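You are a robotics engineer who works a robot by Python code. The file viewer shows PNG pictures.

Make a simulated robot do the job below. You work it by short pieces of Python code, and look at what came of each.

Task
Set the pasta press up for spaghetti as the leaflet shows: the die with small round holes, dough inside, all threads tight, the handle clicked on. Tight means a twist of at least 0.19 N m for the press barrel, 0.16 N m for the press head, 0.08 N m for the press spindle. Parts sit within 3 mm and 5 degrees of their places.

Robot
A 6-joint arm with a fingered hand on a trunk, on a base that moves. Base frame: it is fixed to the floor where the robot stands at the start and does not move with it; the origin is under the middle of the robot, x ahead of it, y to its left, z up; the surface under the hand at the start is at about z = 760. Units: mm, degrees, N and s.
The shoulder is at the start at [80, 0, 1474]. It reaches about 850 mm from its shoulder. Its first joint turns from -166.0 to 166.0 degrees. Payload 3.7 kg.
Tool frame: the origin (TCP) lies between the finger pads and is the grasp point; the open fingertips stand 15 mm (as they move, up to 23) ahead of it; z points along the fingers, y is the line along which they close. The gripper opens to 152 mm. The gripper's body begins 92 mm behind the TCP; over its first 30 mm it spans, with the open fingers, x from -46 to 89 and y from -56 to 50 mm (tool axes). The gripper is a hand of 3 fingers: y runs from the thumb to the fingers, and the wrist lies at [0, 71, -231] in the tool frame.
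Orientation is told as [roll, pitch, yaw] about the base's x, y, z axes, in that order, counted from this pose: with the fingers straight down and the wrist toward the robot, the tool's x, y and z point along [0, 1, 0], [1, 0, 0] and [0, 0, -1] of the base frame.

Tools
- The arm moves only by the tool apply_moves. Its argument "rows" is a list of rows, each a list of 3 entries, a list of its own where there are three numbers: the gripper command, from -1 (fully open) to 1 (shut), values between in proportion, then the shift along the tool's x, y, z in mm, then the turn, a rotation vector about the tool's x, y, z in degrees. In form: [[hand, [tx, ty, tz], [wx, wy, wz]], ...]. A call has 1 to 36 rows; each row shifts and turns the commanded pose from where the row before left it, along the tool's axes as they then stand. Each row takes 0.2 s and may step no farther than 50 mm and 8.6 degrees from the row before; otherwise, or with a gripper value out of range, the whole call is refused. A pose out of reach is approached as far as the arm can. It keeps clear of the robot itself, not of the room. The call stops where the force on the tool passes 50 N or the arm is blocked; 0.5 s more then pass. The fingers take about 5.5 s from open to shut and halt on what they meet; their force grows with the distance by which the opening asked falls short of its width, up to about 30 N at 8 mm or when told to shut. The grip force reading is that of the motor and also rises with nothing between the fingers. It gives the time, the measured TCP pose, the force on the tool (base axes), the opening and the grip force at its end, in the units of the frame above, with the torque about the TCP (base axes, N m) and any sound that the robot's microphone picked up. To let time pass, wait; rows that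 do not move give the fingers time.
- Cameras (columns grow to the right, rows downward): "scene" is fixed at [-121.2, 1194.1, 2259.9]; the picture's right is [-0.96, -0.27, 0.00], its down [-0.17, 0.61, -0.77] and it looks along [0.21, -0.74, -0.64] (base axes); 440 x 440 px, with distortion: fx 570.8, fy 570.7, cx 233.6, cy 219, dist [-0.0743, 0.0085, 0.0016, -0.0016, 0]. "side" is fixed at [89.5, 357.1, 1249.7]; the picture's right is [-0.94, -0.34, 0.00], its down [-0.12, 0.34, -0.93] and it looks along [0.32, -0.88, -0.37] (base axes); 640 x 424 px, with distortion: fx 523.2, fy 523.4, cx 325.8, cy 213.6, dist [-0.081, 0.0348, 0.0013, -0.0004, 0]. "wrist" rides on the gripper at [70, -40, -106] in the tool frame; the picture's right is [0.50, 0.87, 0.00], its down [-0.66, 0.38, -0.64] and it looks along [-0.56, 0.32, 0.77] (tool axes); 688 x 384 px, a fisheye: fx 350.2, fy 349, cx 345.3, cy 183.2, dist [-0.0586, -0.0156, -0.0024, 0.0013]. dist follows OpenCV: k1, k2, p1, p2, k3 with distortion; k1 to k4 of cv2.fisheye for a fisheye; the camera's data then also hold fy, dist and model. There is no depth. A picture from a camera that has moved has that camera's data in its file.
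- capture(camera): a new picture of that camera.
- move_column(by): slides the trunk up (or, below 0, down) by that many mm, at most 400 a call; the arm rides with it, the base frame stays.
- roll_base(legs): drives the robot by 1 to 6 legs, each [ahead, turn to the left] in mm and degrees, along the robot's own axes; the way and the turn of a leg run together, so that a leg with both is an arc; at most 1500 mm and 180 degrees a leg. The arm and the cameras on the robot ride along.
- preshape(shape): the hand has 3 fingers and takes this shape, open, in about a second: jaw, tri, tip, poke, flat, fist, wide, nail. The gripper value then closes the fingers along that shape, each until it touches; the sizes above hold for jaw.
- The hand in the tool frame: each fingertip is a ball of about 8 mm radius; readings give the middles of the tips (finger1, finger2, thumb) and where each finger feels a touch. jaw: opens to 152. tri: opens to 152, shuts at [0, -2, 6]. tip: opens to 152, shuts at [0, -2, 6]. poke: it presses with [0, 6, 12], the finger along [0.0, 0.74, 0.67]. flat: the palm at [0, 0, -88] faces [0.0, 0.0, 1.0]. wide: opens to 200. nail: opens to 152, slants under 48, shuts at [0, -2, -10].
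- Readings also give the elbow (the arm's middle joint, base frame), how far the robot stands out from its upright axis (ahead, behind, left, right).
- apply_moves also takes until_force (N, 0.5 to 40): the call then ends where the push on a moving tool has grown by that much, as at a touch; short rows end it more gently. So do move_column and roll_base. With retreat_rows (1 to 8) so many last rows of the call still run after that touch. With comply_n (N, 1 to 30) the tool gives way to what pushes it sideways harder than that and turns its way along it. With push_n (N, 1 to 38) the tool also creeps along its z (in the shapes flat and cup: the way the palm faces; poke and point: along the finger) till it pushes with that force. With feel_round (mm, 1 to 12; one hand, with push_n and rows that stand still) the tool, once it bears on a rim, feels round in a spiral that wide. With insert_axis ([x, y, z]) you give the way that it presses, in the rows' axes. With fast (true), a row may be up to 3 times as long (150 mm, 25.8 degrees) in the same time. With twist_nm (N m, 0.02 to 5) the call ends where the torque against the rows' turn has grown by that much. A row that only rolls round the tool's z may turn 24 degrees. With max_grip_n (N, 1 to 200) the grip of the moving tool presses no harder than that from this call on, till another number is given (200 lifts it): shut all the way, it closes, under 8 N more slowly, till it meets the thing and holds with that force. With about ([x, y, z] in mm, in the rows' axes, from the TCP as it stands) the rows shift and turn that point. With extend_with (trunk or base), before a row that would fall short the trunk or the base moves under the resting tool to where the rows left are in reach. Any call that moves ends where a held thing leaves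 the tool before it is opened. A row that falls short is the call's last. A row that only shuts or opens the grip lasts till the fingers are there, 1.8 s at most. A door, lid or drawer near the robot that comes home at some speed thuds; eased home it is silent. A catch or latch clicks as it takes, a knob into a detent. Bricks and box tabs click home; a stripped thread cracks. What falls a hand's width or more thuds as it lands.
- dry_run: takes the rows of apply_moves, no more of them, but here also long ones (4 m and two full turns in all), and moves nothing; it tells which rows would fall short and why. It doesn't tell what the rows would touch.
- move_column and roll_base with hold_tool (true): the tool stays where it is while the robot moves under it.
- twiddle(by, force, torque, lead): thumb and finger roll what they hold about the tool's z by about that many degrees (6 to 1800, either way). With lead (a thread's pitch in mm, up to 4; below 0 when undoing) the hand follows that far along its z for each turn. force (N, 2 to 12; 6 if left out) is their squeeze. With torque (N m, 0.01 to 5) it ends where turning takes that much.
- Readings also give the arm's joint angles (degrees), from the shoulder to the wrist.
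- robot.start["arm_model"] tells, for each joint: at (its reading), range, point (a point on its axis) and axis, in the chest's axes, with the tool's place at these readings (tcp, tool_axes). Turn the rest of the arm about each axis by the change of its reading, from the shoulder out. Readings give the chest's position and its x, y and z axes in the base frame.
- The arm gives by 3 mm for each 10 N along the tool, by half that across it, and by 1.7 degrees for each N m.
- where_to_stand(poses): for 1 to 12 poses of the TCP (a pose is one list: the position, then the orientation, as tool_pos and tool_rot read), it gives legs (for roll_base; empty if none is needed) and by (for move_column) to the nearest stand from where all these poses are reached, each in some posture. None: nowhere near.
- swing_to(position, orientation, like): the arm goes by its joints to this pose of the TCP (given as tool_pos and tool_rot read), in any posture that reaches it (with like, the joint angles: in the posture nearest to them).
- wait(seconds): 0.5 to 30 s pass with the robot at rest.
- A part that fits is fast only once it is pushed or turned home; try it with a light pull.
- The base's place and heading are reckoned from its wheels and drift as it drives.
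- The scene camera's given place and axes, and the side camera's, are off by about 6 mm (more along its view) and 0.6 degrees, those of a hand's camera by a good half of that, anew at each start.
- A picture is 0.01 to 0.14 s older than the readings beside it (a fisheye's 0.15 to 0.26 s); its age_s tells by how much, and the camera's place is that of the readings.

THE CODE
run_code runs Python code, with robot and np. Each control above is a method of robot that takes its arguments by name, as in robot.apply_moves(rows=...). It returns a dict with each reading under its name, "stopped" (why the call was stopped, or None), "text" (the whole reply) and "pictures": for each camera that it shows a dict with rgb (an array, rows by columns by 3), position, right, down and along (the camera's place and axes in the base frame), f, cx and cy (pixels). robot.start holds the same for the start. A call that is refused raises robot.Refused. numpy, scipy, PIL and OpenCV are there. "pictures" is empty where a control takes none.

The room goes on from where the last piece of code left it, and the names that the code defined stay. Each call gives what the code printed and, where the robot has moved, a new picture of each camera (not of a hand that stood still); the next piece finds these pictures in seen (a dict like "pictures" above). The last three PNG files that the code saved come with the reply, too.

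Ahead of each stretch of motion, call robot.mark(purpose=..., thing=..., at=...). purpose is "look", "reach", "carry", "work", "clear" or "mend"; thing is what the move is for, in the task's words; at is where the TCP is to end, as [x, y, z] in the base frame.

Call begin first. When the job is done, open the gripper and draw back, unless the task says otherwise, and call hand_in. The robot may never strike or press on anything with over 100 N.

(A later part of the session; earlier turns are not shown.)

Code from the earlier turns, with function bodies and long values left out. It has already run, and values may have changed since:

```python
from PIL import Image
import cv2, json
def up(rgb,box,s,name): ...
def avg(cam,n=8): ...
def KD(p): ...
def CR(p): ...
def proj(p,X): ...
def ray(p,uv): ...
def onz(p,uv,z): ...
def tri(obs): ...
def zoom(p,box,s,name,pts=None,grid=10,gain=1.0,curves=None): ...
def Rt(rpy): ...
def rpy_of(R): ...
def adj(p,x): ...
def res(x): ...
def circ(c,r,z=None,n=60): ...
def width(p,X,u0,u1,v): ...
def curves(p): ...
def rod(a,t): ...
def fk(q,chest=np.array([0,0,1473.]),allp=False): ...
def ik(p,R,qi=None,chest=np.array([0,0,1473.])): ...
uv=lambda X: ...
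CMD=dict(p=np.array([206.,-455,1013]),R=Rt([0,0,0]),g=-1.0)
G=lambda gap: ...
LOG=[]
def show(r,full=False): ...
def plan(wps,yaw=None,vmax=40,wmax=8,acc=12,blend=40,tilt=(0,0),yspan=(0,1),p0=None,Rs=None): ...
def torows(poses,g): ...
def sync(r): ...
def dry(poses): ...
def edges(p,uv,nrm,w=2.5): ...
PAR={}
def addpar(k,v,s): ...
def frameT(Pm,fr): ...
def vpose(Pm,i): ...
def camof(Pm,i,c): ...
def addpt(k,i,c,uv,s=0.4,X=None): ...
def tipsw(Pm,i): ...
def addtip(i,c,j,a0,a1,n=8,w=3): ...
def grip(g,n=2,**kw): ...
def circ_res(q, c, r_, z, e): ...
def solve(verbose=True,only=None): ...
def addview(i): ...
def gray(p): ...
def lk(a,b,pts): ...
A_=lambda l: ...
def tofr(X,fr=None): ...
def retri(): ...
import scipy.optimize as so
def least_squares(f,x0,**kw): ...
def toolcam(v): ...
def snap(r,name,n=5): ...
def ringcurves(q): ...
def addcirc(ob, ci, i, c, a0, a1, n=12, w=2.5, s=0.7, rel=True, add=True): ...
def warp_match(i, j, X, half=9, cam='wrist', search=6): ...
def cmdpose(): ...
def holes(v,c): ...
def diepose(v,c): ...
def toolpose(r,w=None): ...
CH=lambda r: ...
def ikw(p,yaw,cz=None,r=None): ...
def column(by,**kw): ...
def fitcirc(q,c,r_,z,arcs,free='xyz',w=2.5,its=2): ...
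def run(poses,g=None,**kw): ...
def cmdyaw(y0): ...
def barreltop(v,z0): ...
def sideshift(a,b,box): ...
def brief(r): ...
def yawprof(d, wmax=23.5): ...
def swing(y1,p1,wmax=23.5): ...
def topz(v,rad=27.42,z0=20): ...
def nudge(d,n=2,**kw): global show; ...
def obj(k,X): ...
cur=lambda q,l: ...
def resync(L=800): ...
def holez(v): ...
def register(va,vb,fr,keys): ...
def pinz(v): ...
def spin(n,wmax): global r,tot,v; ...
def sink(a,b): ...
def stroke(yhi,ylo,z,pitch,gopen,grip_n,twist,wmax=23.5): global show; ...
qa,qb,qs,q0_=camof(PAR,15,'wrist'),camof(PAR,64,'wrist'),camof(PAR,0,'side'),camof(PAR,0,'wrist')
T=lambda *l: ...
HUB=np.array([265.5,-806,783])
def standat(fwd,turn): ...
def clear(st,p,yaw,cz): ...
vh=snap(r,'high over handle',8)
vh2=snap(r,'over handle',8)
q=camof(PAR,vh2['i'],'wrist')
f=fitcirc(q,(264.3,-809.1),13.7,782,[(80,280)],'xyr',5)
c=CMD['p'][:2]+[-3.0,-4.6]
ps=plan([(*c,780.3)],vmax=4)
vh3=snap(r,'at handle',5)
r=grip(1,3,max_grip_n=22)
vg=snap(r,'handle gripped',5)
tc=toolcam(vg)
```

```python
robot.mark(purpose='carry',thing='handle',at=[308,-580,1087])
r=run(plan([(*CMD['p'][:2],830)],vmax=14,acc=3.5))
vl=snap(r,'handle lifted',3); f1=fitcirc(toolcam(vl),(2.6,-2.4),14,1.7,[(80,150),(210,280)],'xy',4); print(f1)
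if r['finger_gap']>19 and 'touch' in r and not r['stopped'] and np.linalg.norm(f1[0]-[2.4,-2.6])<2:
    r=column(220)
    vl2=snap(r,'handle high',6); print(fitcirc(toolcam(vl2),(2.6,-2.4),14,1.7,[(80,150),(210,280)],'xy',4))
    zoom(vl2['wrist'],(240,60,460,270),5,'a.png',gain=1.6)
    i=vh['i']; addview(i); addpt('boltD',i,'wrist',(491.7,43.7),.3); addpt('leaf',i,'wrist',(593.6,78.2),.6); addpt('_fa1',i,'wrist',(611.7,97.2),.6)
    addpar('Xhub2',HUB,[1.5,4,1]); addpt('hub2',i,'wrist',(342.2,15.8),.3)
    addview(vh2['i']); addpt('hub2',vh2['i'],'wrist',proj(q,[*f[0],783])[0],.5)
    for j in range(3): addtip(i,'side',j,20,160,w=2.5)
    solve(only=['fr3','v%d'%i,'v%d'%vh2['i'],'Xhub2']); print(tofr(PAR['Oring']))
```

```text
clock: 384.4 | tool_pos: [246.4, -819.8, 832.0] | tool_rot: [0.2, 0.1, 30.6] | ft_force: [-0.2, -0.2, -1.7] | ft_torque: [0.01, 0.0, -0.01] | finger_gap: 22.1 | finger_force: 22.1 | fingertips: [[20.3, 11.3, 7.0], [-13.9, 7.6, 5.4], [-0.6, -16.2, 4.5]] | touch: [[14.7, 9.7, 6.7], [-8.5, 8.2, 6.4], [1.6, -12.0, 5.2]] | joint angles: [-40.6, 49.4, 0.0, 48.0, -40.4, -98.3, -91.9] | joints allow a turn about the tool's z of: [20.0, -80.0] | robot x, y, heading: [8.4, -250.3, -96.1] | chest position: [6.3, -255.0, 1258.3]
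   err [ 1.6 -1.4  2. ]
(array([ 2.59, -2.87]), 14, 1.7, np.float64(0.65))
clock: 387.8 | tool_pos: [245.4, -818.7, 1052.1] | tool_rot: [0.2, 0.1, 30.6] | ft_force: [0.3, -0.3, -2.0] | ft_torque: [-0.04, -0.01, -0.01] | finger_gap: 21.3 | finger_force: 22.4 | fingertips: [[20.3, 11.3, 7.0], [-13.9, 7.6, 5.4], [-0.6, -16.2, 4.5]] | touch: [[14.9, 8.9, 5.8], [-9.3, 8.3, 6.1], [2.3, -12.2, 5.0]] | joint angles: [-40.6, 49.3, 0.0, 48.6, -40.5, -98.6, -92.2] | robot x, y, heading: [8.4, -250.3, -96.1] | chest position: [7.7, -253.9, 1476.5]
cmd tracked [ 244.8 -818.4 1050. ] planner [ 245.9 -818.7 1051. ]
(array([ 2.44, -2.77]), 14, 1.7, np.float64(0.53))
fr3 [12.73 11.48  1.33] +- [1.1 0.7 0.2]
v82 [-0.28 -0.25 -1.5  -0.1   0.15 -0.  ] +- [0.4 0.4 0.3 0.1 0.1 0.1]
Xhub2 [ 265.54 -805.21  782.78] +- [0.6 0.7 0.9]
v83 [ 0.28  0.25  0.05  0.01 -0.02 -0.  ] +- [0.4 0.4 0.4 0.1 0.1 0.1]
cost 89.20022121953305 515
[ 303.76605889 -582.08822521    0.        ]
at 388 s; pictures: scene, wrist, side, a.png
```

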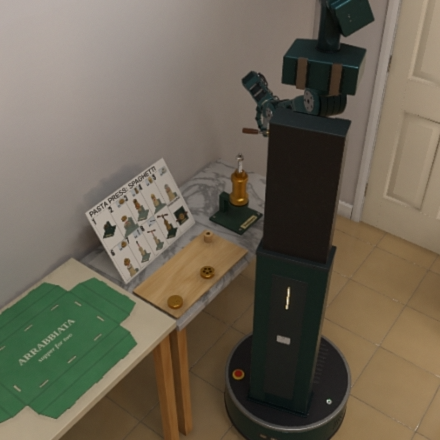

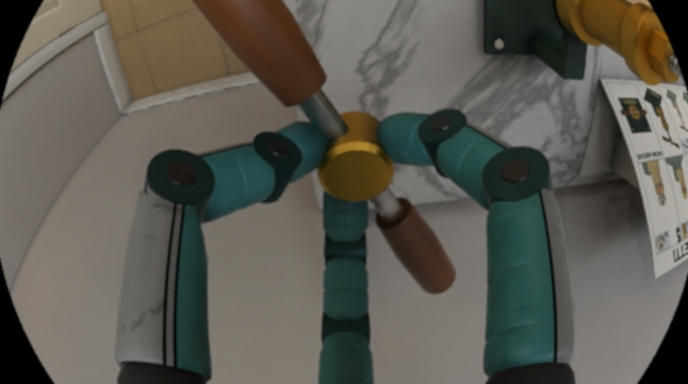

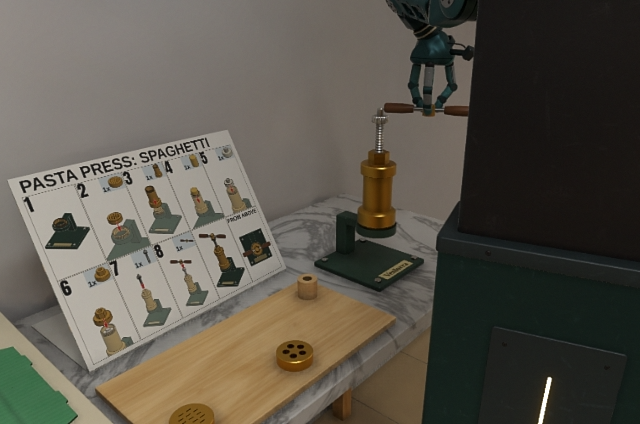

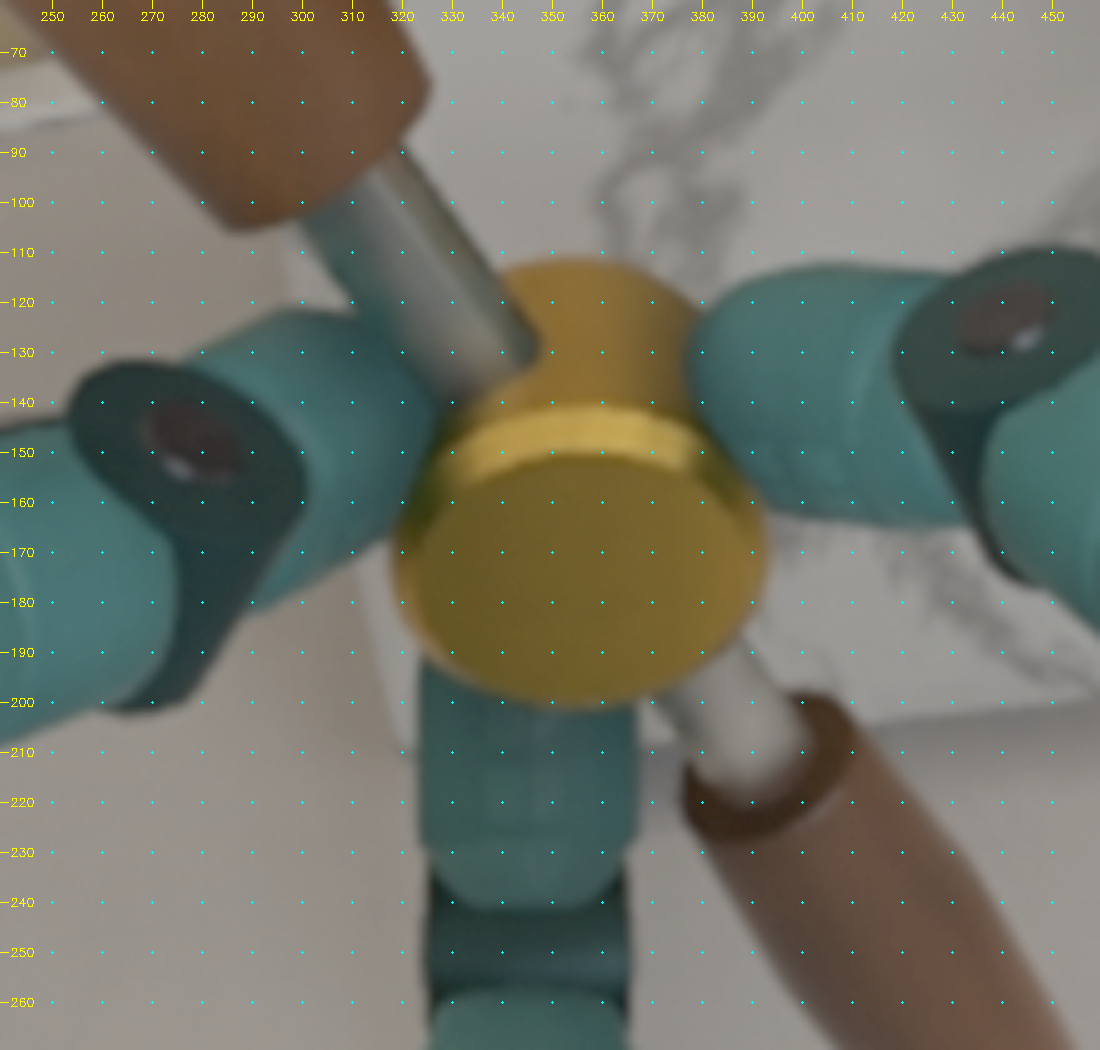

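```python
resync()
tc=toolcam(vl2); e=onz(tc,[(306.5,92.5),(392.7,213)],-6); e0=onz(toolcam(vh3),[(304.8,93.5),(389.5,214.3)],-6)
ang=lambda e:np.degrees(np.arctan2(*(e[1]-e[0])[[1,0]])); print(ang(e),ang(e0))
YP=30.5+(69.4-1.9)-(ang(e)-ang(e0)); print(YP)
AX3=tofr(PAR['Oring'])[:2]+[-.4,-.3]; HO=np.array([2.7,2.6,0]); T_=AX3-(Rt([0,0,YP])@HO)[:2]; print(T_)
c=CMD['p'][:2].copy()
ps=plan([(c[0]+14,c[1]+55,1120),(*T_,1120),(*T_,1110)],yaw=YP,vmax=22,acc=4,blend=[45,12],yspan=(0,.85))
mg=[ikw(p,rpy_of(R)[2])[2] for p,R in ps]; print(len(ps),min(mg),[p.round().tolist() for p,R in ps[5:10]])
if min(mg)>2.5:
    r=run(ps+ps[-1:]*2)
    vo=snap(r,'handle over pin',8); print(vpose(PAR,vo['i'])[0])
    zoom(vo['wrist'],(280,0,430,220),6,'a.png',gain=1.5); zoom(vo['side'],(345,75,415,135),16,'c.png',gain=1.5)
```

```text
commanded [ 245.88 -818.68 1050.97] [-0.    0.04 30.51]
-119.56466019736547 -120.30338611104278
97.26127408632269
[ 306.37302998 -584.62610922]
18 5.9 [[258.0, -771.0, 1105.0], [263.0, -752.0, 1114.0], [268.0, -732.0, 1119.0], [273.0, -712.0, 1120.0], [279.0, -691.0, 1120.0]]
clock: 392.3 | tool_pos: [306.9, -585.5, 1109.4] | tool_rot: [0.1, 0.1, 97.2] | ft_force: [0.2, -0.2, -1.9] | mean force: [0.23, -0.12, -1.36] | ft_torque: [0.02, 0.0, 0.0] | finger_gap: 22.1 | finger_force: 22.4 | fingertips: [[18.2, 10.9, 5.6], [-13.9, 7.6, 5.4], [0.1, -17.3, 4.2]] | touch: [[15.3, 9.3, 5.8], [-9.1, 8.7, 5.6], [1.8, -12.4, 5.1]] | joint angles: [-64.9, 20.0, 0.0, 118.2, -32.1, -107.7, -146.9] | joints allow a turn about the tool's z of: [20.0, -30.0] | robot x, y, heading: [8.4, -250.3, -96.1] | chest position: [7.6, -253.6, 1476.6]
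   err [ 0.5 -0.9 -0.6]
[ 321.88557396 -574.22518847 1109.35472794]
at 392 s; pictures: scene, wrist, side, a.png, c.png
```

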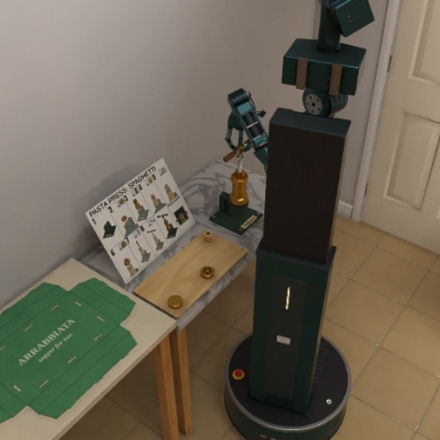

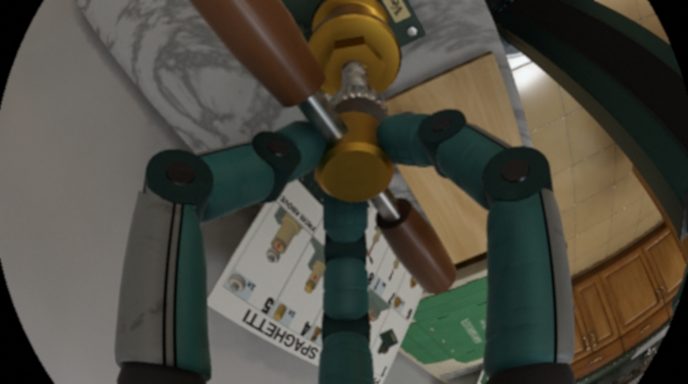

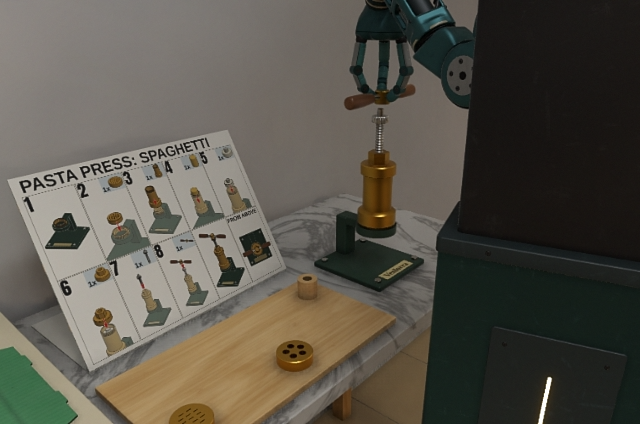

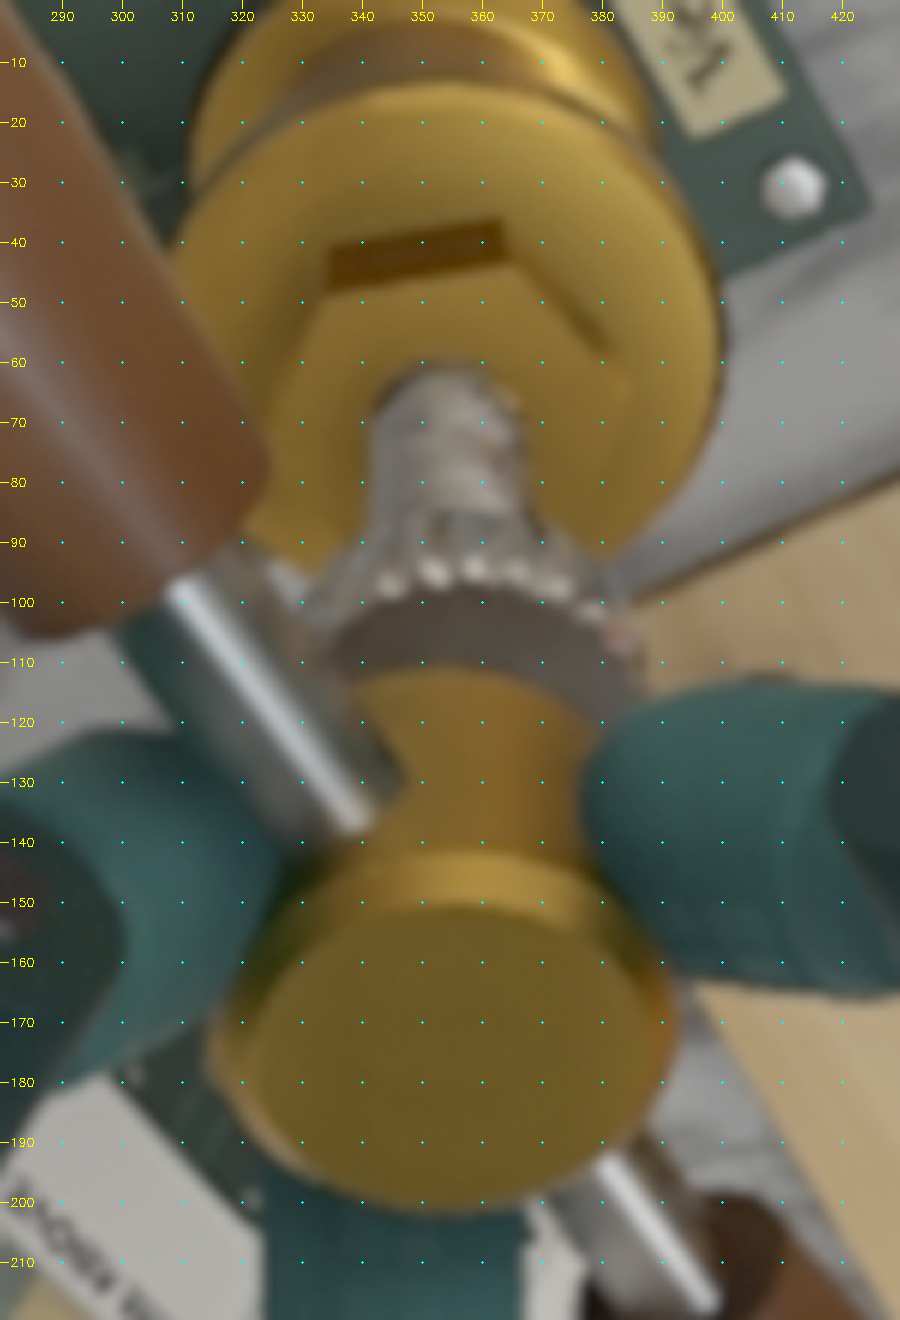

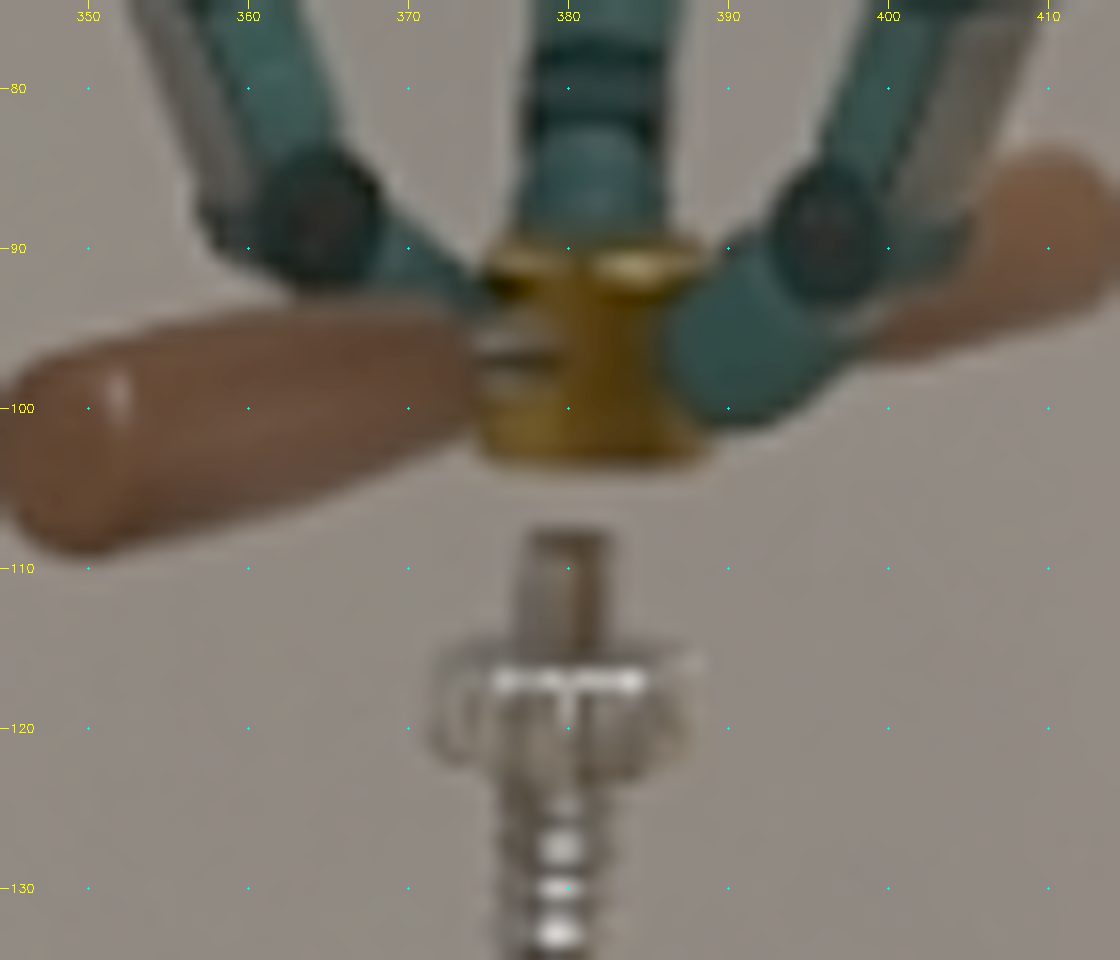

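```python
tc=toolcam(vo); zt=vpose(PAR,vo['i'])[0][2]
fh=fitcirc(tc,(2.7,-2.6),14,-19.5,[(-20,60)],'xy',2.5); ft=fitcirc(tc,(2.5,-2.7),14,1.7,[(80,150),(210,280)],'xy',3)
fr_=fitcirc(tc,(0,-6),33.3,975-zt,[(-60,130)],'xy',4); fo=fitcirc(tc,(0,-6),8,1001.3-zt,[(-70,50)],'xy',2.5)
teeth=onz(tc,[(344.6,96.7),(352,94.8),(359,94.3),(366,95.3),(372.6,97.2),(378.5,101.5),(383,106)],1065-zt)
s=so.least_squares(lambda c:np.linalg.norm(teeth[:,:2]-c,axis=1)-14.3,[0,-5]).x
print('hub bottom',fh,'top',ft,'head rim',fr_,'hole',fo,'teeth',s)
toW=lambda d:(CMD['R']@np.r_[np.array(d)*[1,-1],0])[:2].round(2)
print(toW(fr_[0]-fh[0]),toW(fo[0]-fh[0]),toW(s-fh[0]))
g=gray(vo['side']).astype(float); rgb=vo['side']['rgb'].astype(float); sat=rgb[...,0]-rgb[...,2]
def cen(img,v0,v1,u0,u1,cap):
    p=img[v0:v1,u0:u1].mean(0); w=np.minimum(np.abs(p-(p[0]+p[-1])/2),cap); return (w*np.arange(u0,u1)).sum()/w.sum()
print(cen(sat,102,104,371,393,25),cen(g,108,110,374,387,14))
lat=lambda u_,z:(lambda c:c[0]*.5-c[1]*.866)(onz(tc,u_,z)[0])
print('lateral hub',lat((355.3,111.5),-19.5),lat((354.7,175),3),'spindle',lat((354,75),1001.3-zt),'collar',lat((358.3,112),1065-zt))
e=onz(camof(PAR,vo['i'],'wrist'),[(306.5,92.5),(392.7,213.5)],zt-6); print('bar dir world',ang(e))
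q=camof(PAR,vo['i'],'wrist'); print(proj(q,[PAR['XboltA'],PAR['Xl1'],PAR['Xl2'],PAR['Xboardc']]).round(1))
```

```text
hub bottom (array([ 3.36, -2.93]), 14, -19.5, np.float64(1.2)) top (array([ 1.97, -2.43]), 14, 1.7, np.float64(0.72)) head rim (array([ 0.21, -5.07]), 33.3, np.float64(-134.35), np.float64(0.9)) hole (array([-1.73, -6.39]), 8, np.float64(-108.05), np.float64(0.95)) teeth [ 0.34618932 -6.80953645]
[2.85 2.52] [4.61 4.08] [2.5  4.23]
381.0330827067669 380.0199004975124
lateral hub 4.016397084922007 3.4114470979397553 spindle 5.829760682713748 collar 6.27043051816895
bar dir world 68.91836404023856
[[411.8  29. ]
 [395.8  20.6]
 [411.1  13.2]
 [493.5  50.3]]
at 392 s; pictures: none, as the robot has not moved
```

```python
c=CMD['p'][:2]+[1.3,3.3]
ps=plan([(*c,1106.5)],vmax=4,acc=2,yaw=97.6)
r=run(ps+ps[-1:]*2,max_grip_n=30)
vo2=snap(r,'handle just over pin',8); tc=toolcam(vo2); zt=vpose(PAR,vo2['i'])[0][2]
g=gray(vo2['side']).astype(float); rgb=vo2['side']['rgb'].astype(float); sat=rgb[...,0]-rgb[...,2]
print(cen(sat,103,105,369,391,25),cen(g,108,110,374,387,14),vpose(PAR,vo2['i'])[0])
print(fitcirc(tc,(2.5,-2.7),14,1.7,[(80,150),(210,280)],'xy',3),fitcirc(tc,(2,-2.5),33.3,975-zt,[(-40,130)],'xy',4),fitcirc(tc,(1,-3),8,1001.3-zt,[(-70,50)],'xy',2.5))
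zoom(vo2['wrist'],(280,0,430,220),6,'a.png',gain=1.5); zoom(vo2['side'],(355,85,405,130),22,'c.png',gain=1.5)
```

```text
clock: 393.8 | tool_pos: [309.0, -583.1, 1108.2] | tool_rot: [0.1, 0.1, 97.7] | ft_force: [0.7, 0.8, -2.1] | mean force: [0.08, 0.22, -1.51] | ft_torque: [0.03, 0.01, 0.02] | finger_gap: 22.5 | finger_force: 29.7 | fingertips: [[18.6, 10.7, 4.8], [-13.9, 7.6, 5.4], [-0.1, -15.0, 4.4]] | touch: [[15.0, 9.0, 4.7], [-9.2, 8.8, 6.4], [1.8, -12.2, 5.0]] | joint angles: [-65.6, 19.6, 0.0, 118.3, -32.1, -107.4, -146.5] | joints allow a turn about the tool's z of: [20.0, -30.0] | robot x, y, heading: [8.4, -250.3, -96.1] | chest position: [7.7, -253.5, 1476.6]
   err [ 1.3 -1.8  1.7]
379.4190012180268 380.0049019607843 [ 323.81258503 -570.33865559 1107.78799482]
(array([ 1.69, -2.92]), 14, 1.7, np.float64(0.92)) (array([ 2.4 , -0.85]), 33.3, np.float64(-132.79), np.float64(0.99)) (array([ 1.56, -3.03]), 8, np.float64(-106.49), np.float64(0.3))
at 394 s; pictures: scene, wrist, side, a.png, c.png
```

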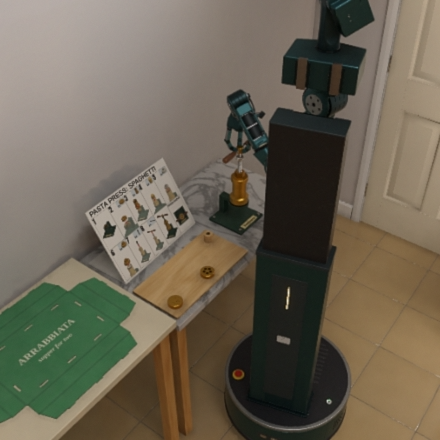

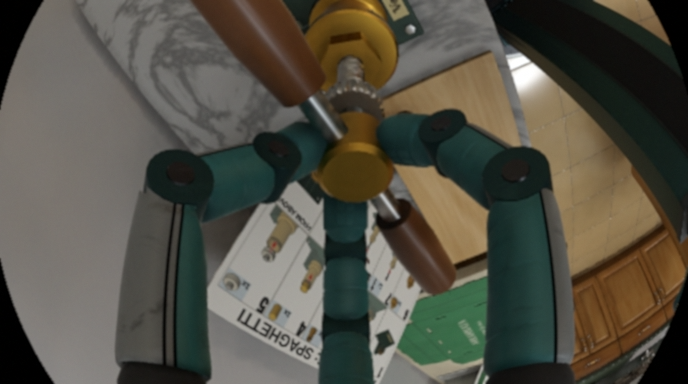

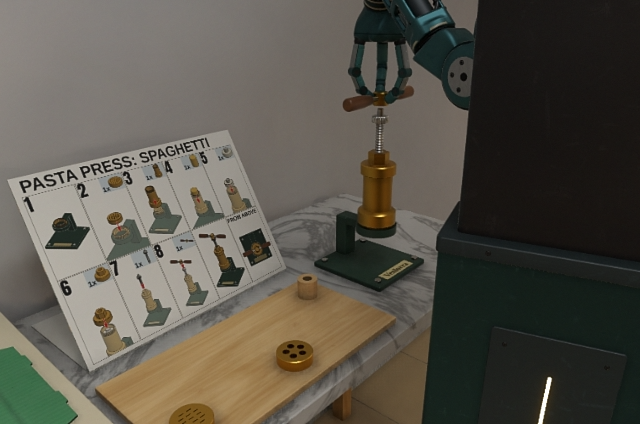

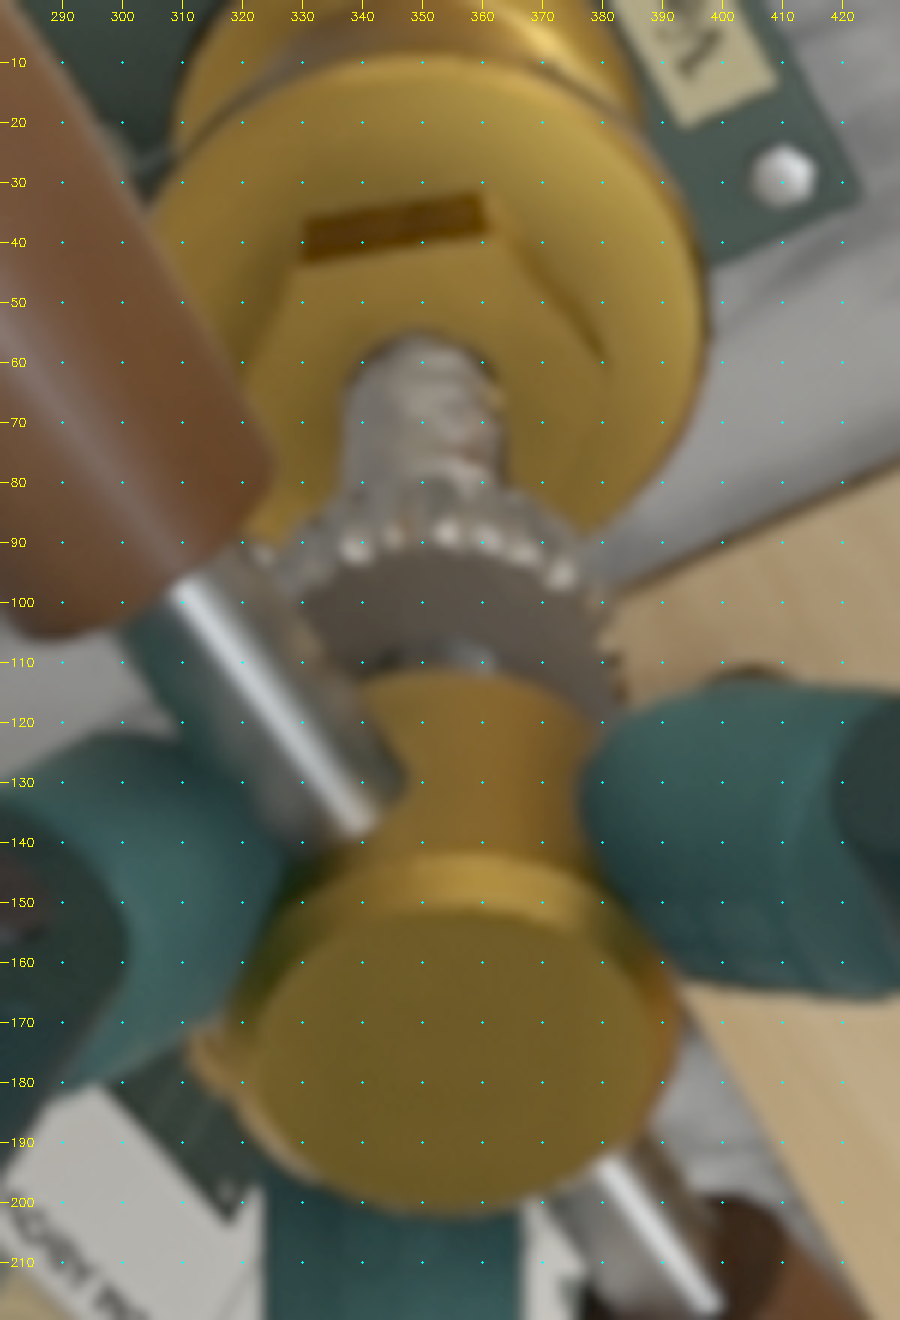

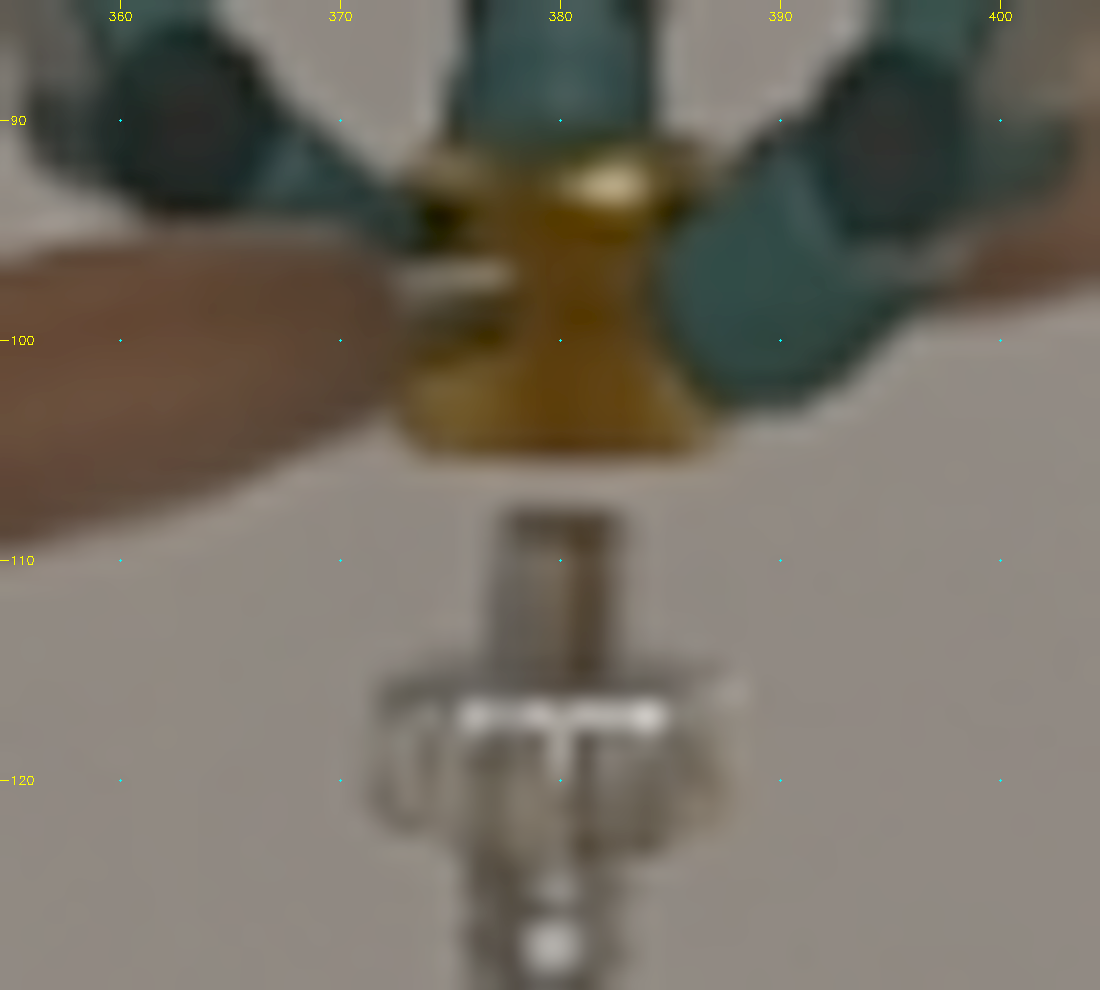

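```python
import inspect
v=snap(LOG[-1],'pre_press',5)
zoom(v['side'],(335,60,430,150),9,'a.png',gain=1.2)
Image.fromarray(cv2.resize(v['wrist']['rgb'].astype(np.uint8),None,fx=1.6,fy=1.6,interpolation=cv2.INTER_CUBIC)).save('b.png')
Image.fromarray(cv2.resize(v['side']['rgb'].astype(np.uint8),None,fx=1.6,fy=1.6,interpolation=cv2.INTER_CUBIC)).save('c.png')
print(LOG[-1]['text'])
for z in (1106,1095,1085): print(z,ikw([307,-582,z],97.6))
```

```text
clock: 393.8
tool_pos: [309.0, -583.1, 1108.2]
tool_rot: [0.1, 0.1, 97.7]
ft_force: [0.7, 0.8, -2.1]
mean force: [0.08, 0.22, -1.51]
ft_torque: [0.03, 0.01, 0.02]
finger_gap: 22.5
finger_force: 29.7
shape: tip
fingertips: [[18.6, 10.7, 4.8], [-13.9, 7.6, 5.4], [-0.1, -15.0, 4.4]]
touch: [[15.0, 9.0, 4.7], [-9.2, 8.8, 6.4], [1.8, -12.2, 5.0]]
joint angles: [-65.6, 19.6, 0.0, 118.3, -32.1, -107.4, -146.5]
elbow: [122.7, -408.4, 1166.1]
joints allow a turn about the tool's z of: [20.0, -30.0]
trunk travel left (down, up): [-838.0, 2.0]
robot x, y, heading: [8.4, -250.3, -96.1]
stands out: [372.0, 268.0, 389.0, 304.0]
chest position: [7.7, -253.5, 1476.6]
chest axes: [[-0.1064, -0.9943, -0.0001], [0.9943, -0.1064, -0.0002], [0.0002, -0.0001, 1.0]]
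1106 (array([ -65.,   19.,    0.,  118.,  -32., -107., -147.]), np.float64(0.0), np.float64(7.6), array([ 125., -408., 1166.]))
1095 (array([ -65.,   18.,    0.,  117.,  -31., -105., -145.]), np.float64(0.0), np.float64(9.5), array([ 119., -405., 1163.]))
1085 (array([ -65.,   17.,    0.,  116.,  -31., -104., -144.]), np.float64(0.0), np.float64(11.3), array([ 114., -402., 1161.]))
at 394 s; pictures: a.png, b.png, c.png
```

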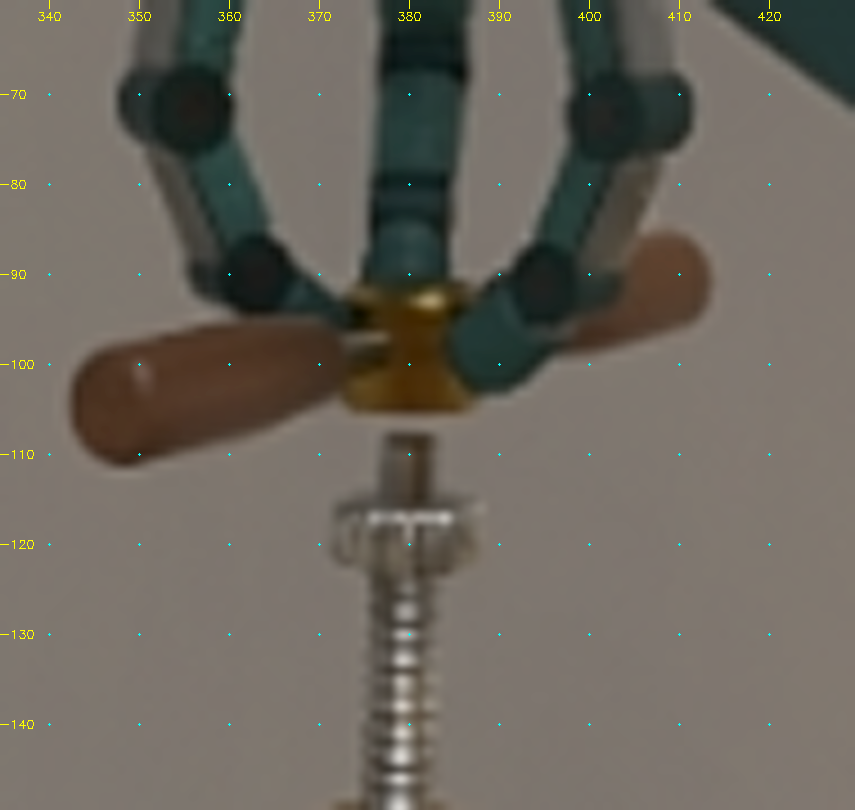

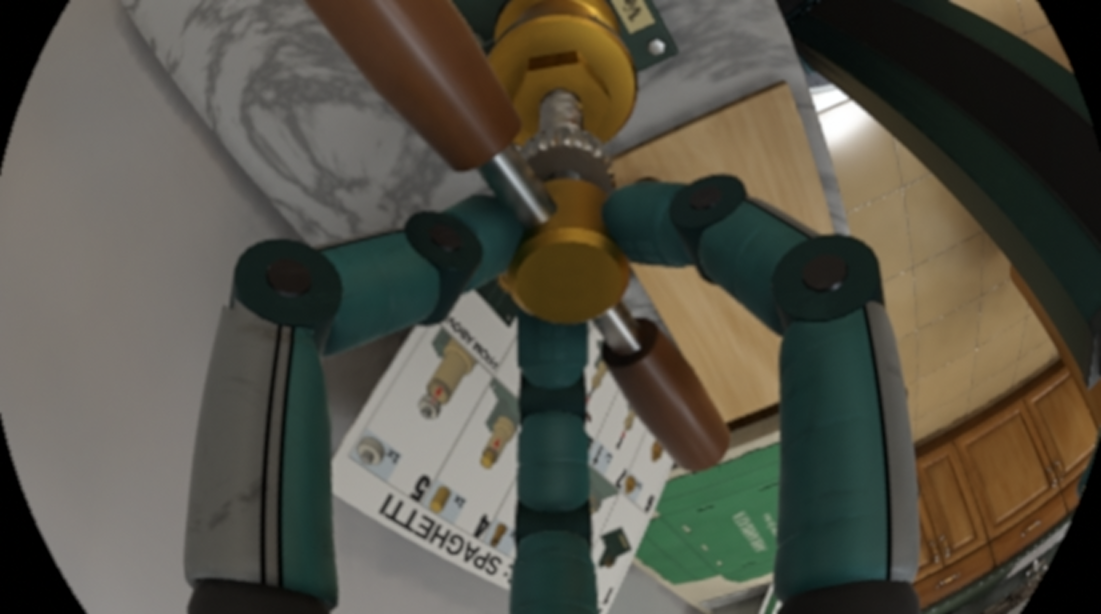

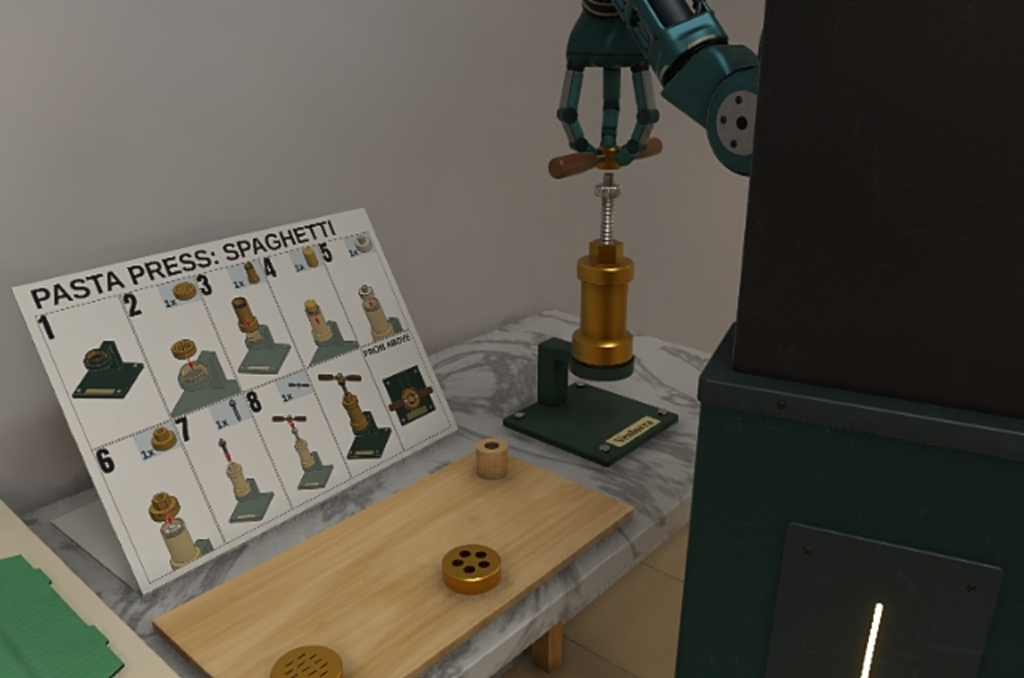

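```python
robot.mark(purpose='work',thing='handle',at=[307,-582,1087])
r=run(plan([[307.2,-581.8,1102],[307.2,-581.8,1084]],vmax=2.5,acc=1.5,blend=2),until_force=5)
v1=snap(r,'press1',5)
zoom(v1['side'],(335,60,430,150),9,'a.png',gain=1.2)
Image.fromarray(cv2.resize(v1['wrist']['rgb'].astype(np.uint8),None,fx=1.6,fy=1.6,interpolation=cv2.INTER_CUBIC)).save('b.png')
print(r['text'])
```

```text
clock: 396.6 | tool_pos: [308.4, -582.1, 1085.9] | tool_rot: [0.1, 0.1, 97.7] | ft_force: [-0.4, 0.3, -1.6] | ft_torque: [0.02, 0.03, 0.03] | finger_gap: 23.0 | finger_force: 29.7 | fingertips: [[18.6, 10.7, 4.8], [-13.5, 8.0, 5.7], [-0.1, -15.0, 4.4]] | touch: [[15.0, 9.6, 4.4], [-8.3, 8.6, 4.9], [1.8, -12.2, 5.1]] | joint angles: [-65.5, 17.6, 0.0, 116.2, -31.5, -104.0, -144.4] | joints allow a turn about the tool's z of: [20.0, -30.0] | robot x, y, heading: [8.4, -250.3, -96.1] | chest position: [7.4, -253.4, 1476.5] | heard: snap | stopped in row 11: the force on the tool changed by as much as was asked; the commanded pose now lies on the row's line, as far along as the tool got
   cmd now [ 307.6 -582.2 1087.3]
clock: 396.6
tool_pos: [308.4, -582.1, 1085.9]
tool_rot: [0.1, 0.1, 97.7]
ft_force: [-0.4, 0.3, -1.6]
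ft_torque: [0.02, 0.03, 0.03]
finger_gap: 23.0
finger_force: 29.7
shape: tip
fingertips: [[18.6, 10.7, 4.8], [-13.5, 8.0, 5.7], [-0.1, -15.0, 4.4]]
touch: [[15.0, 9.6, 4.4], [-8.3, 8.6, 4.9], [1.8, -12.2, 5.1]]
joint angles: [-65.5, 17.6, 0.0, 116.2, -31.5, -104.0, -144.4]
elbow: [115.3, -403.2, 1159.8]
joints allow a turn about the tool's z of: [20.0, -30.0]
trunk travel left (down, up): [-837.0, 3.0]
robot x, y, heading: [8.4, -250.3, -96.1]
stands out: [373.0, 268.0, 389.0, 304.0]
chest position: [7.4, -253.4, 1476.5]
chest axes: [[-0.1064, -0.9943, 0.0], [0.9943, -0.1064, 0.0], [0.0, 0.0, 1.0]]
heard: snap
stopped in row 11: the force on the tool changed by as much as was asked; the commanded pose now lies on the row's line, as far along as the tool got
at 397 s; pictures: scene, wrist, side, a.png, b.png
```

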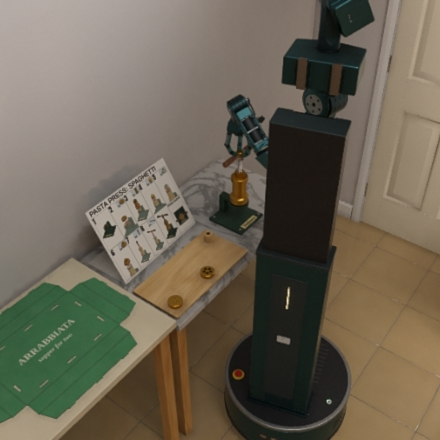

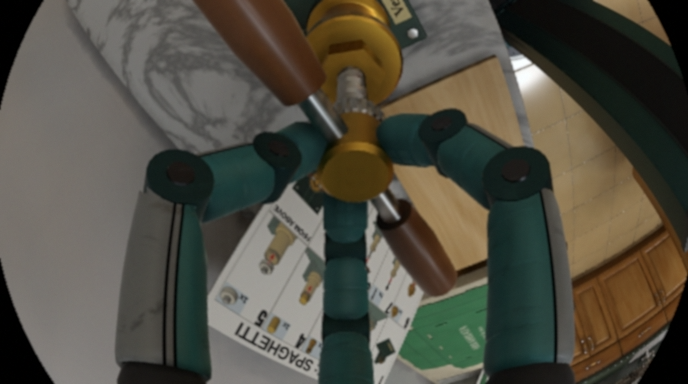

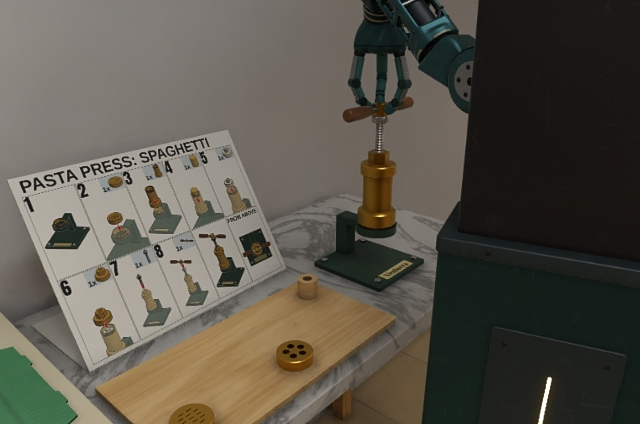

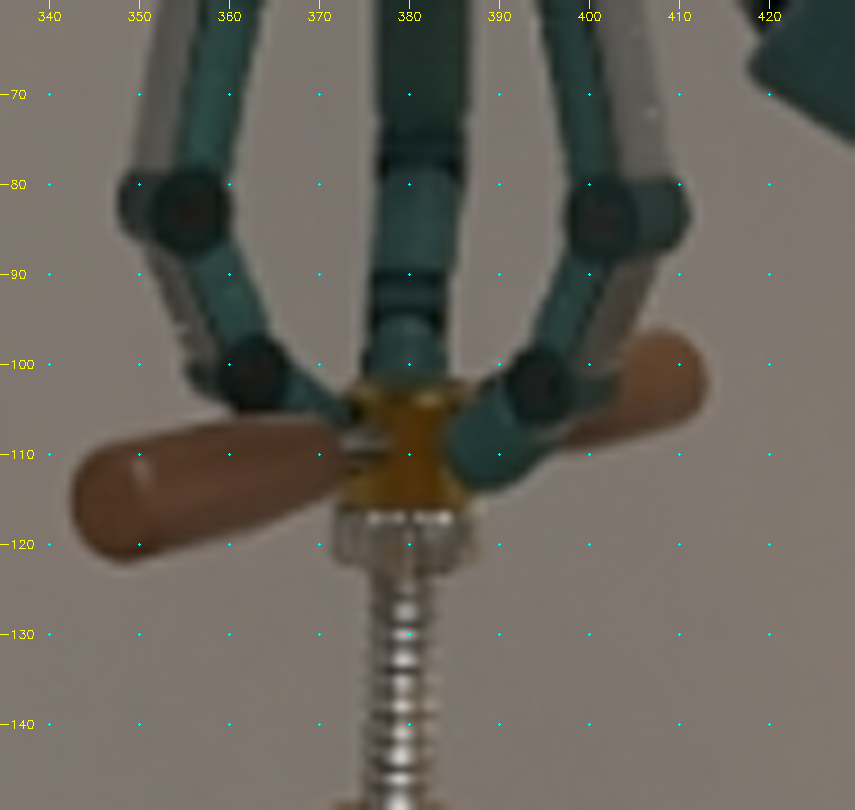

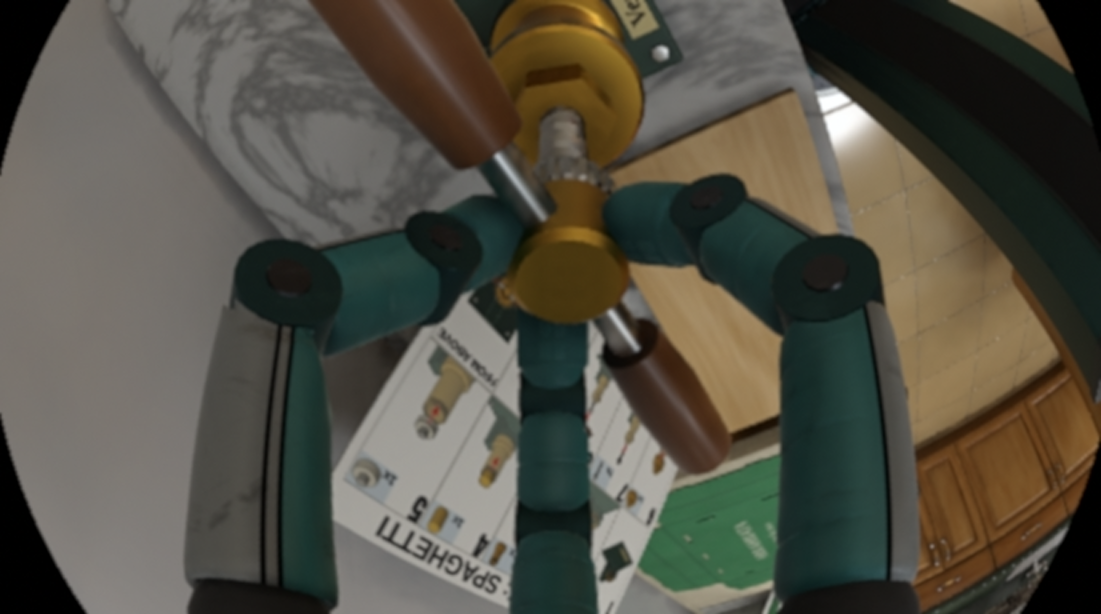

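```python
p=CMD['p'].copy()
poses=[(p+[0,0,-0.7*k],CMD['R']) for k in range(1,9)]
poses+= [poses[-1]]*2
r=run(poses,until_force=9)
v2=snap(r,'press2',5)
zoom(v2['side'],(335,60,430,150),9,'a.png',gain=1.2)
print(r['text'])
```

```text
clock: 398.5 | tool_pos: [308.4, -582.2, 1085.6] | tool_rot: [0.1, 0.1, 97.7] | ft_force: [-1.3, 0.7, 1.0] | ft_torque: [0.03, 0.04, 0.06] | finger_gap: 23.1 | finger_force: 30.4 | fingertips: [[18.6, 10.7, 4.8], [-13.5, 8.0, 5.7], [-0.1, -15.0, 4.4]] | touch: [[14.6, 9.4, 4.7], [-9.1, 8.1, 4.0], [1.4, -12.3, 5.1]] | joint angles: [-65.4, 17.6, 0.0, 116.1, -31.3, -103.9, -144.4] | joints allow a turn about the tool's z of: [20.0, -30.0] | robot x, y, heading: [8.4, -250.3, -96.1] | chest position: [7.0, -252.2, 1477.0] | stopped in row 7: the force on the tool changed by as much as was asked; the commanded pose now lies on the row's line, as far along as the tool got
   cmd now [ 307.6 -582.2 1086.3]
clock: 398.5
tool_pos: [308.4, -582.2, 1085.6]
tool_rot: [0.1, 0.1, 97.7]
ft_force: [-1.3, 0.7, 1.0]
ft_torque: [0.03, 0.04, 0.06]
finger_gap: 23.1
finger_force: 30.4
shape: tip
fingertips: [[18.6, 10.7, 4.8], [-13.5, 8.0, 5.7], [-0.1, -15.0, 4.4]]
touch: [[14.6, 9.4, 4.7], [-9.1, 8.1, 4.0], [1.4, -12.3, 5.1]]
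joint angles: [-65.4, 17.6, 0.0, 116.1, -31.3, -103.9, -144.4]
elbow: [115.3, -403.2, 1159.8]
joints allow a turn about the tool's z of: [20.0, -30.0]
trunk travel left (down, up): [-837.0, 3.0]
robot x, y, heading: [8.4, -250.3, -96.1]
stands out: [373.0, 268.0, 389.0, 304.0]
chest position: [7.0, -252.2, 1477.0]
chest axes: [[-0.1064, -0.9943, 0.0006], [0.9943, -0.1064, 0.0002], [-0.0002, 0.0006, 1.0]]
stopped in row 7: the force on the tool changed by as much as was asked; the commanded pose now lies on the row's line, as far along as the tool got
at 398 s; pictures: scene, wrist, side, a.png
```

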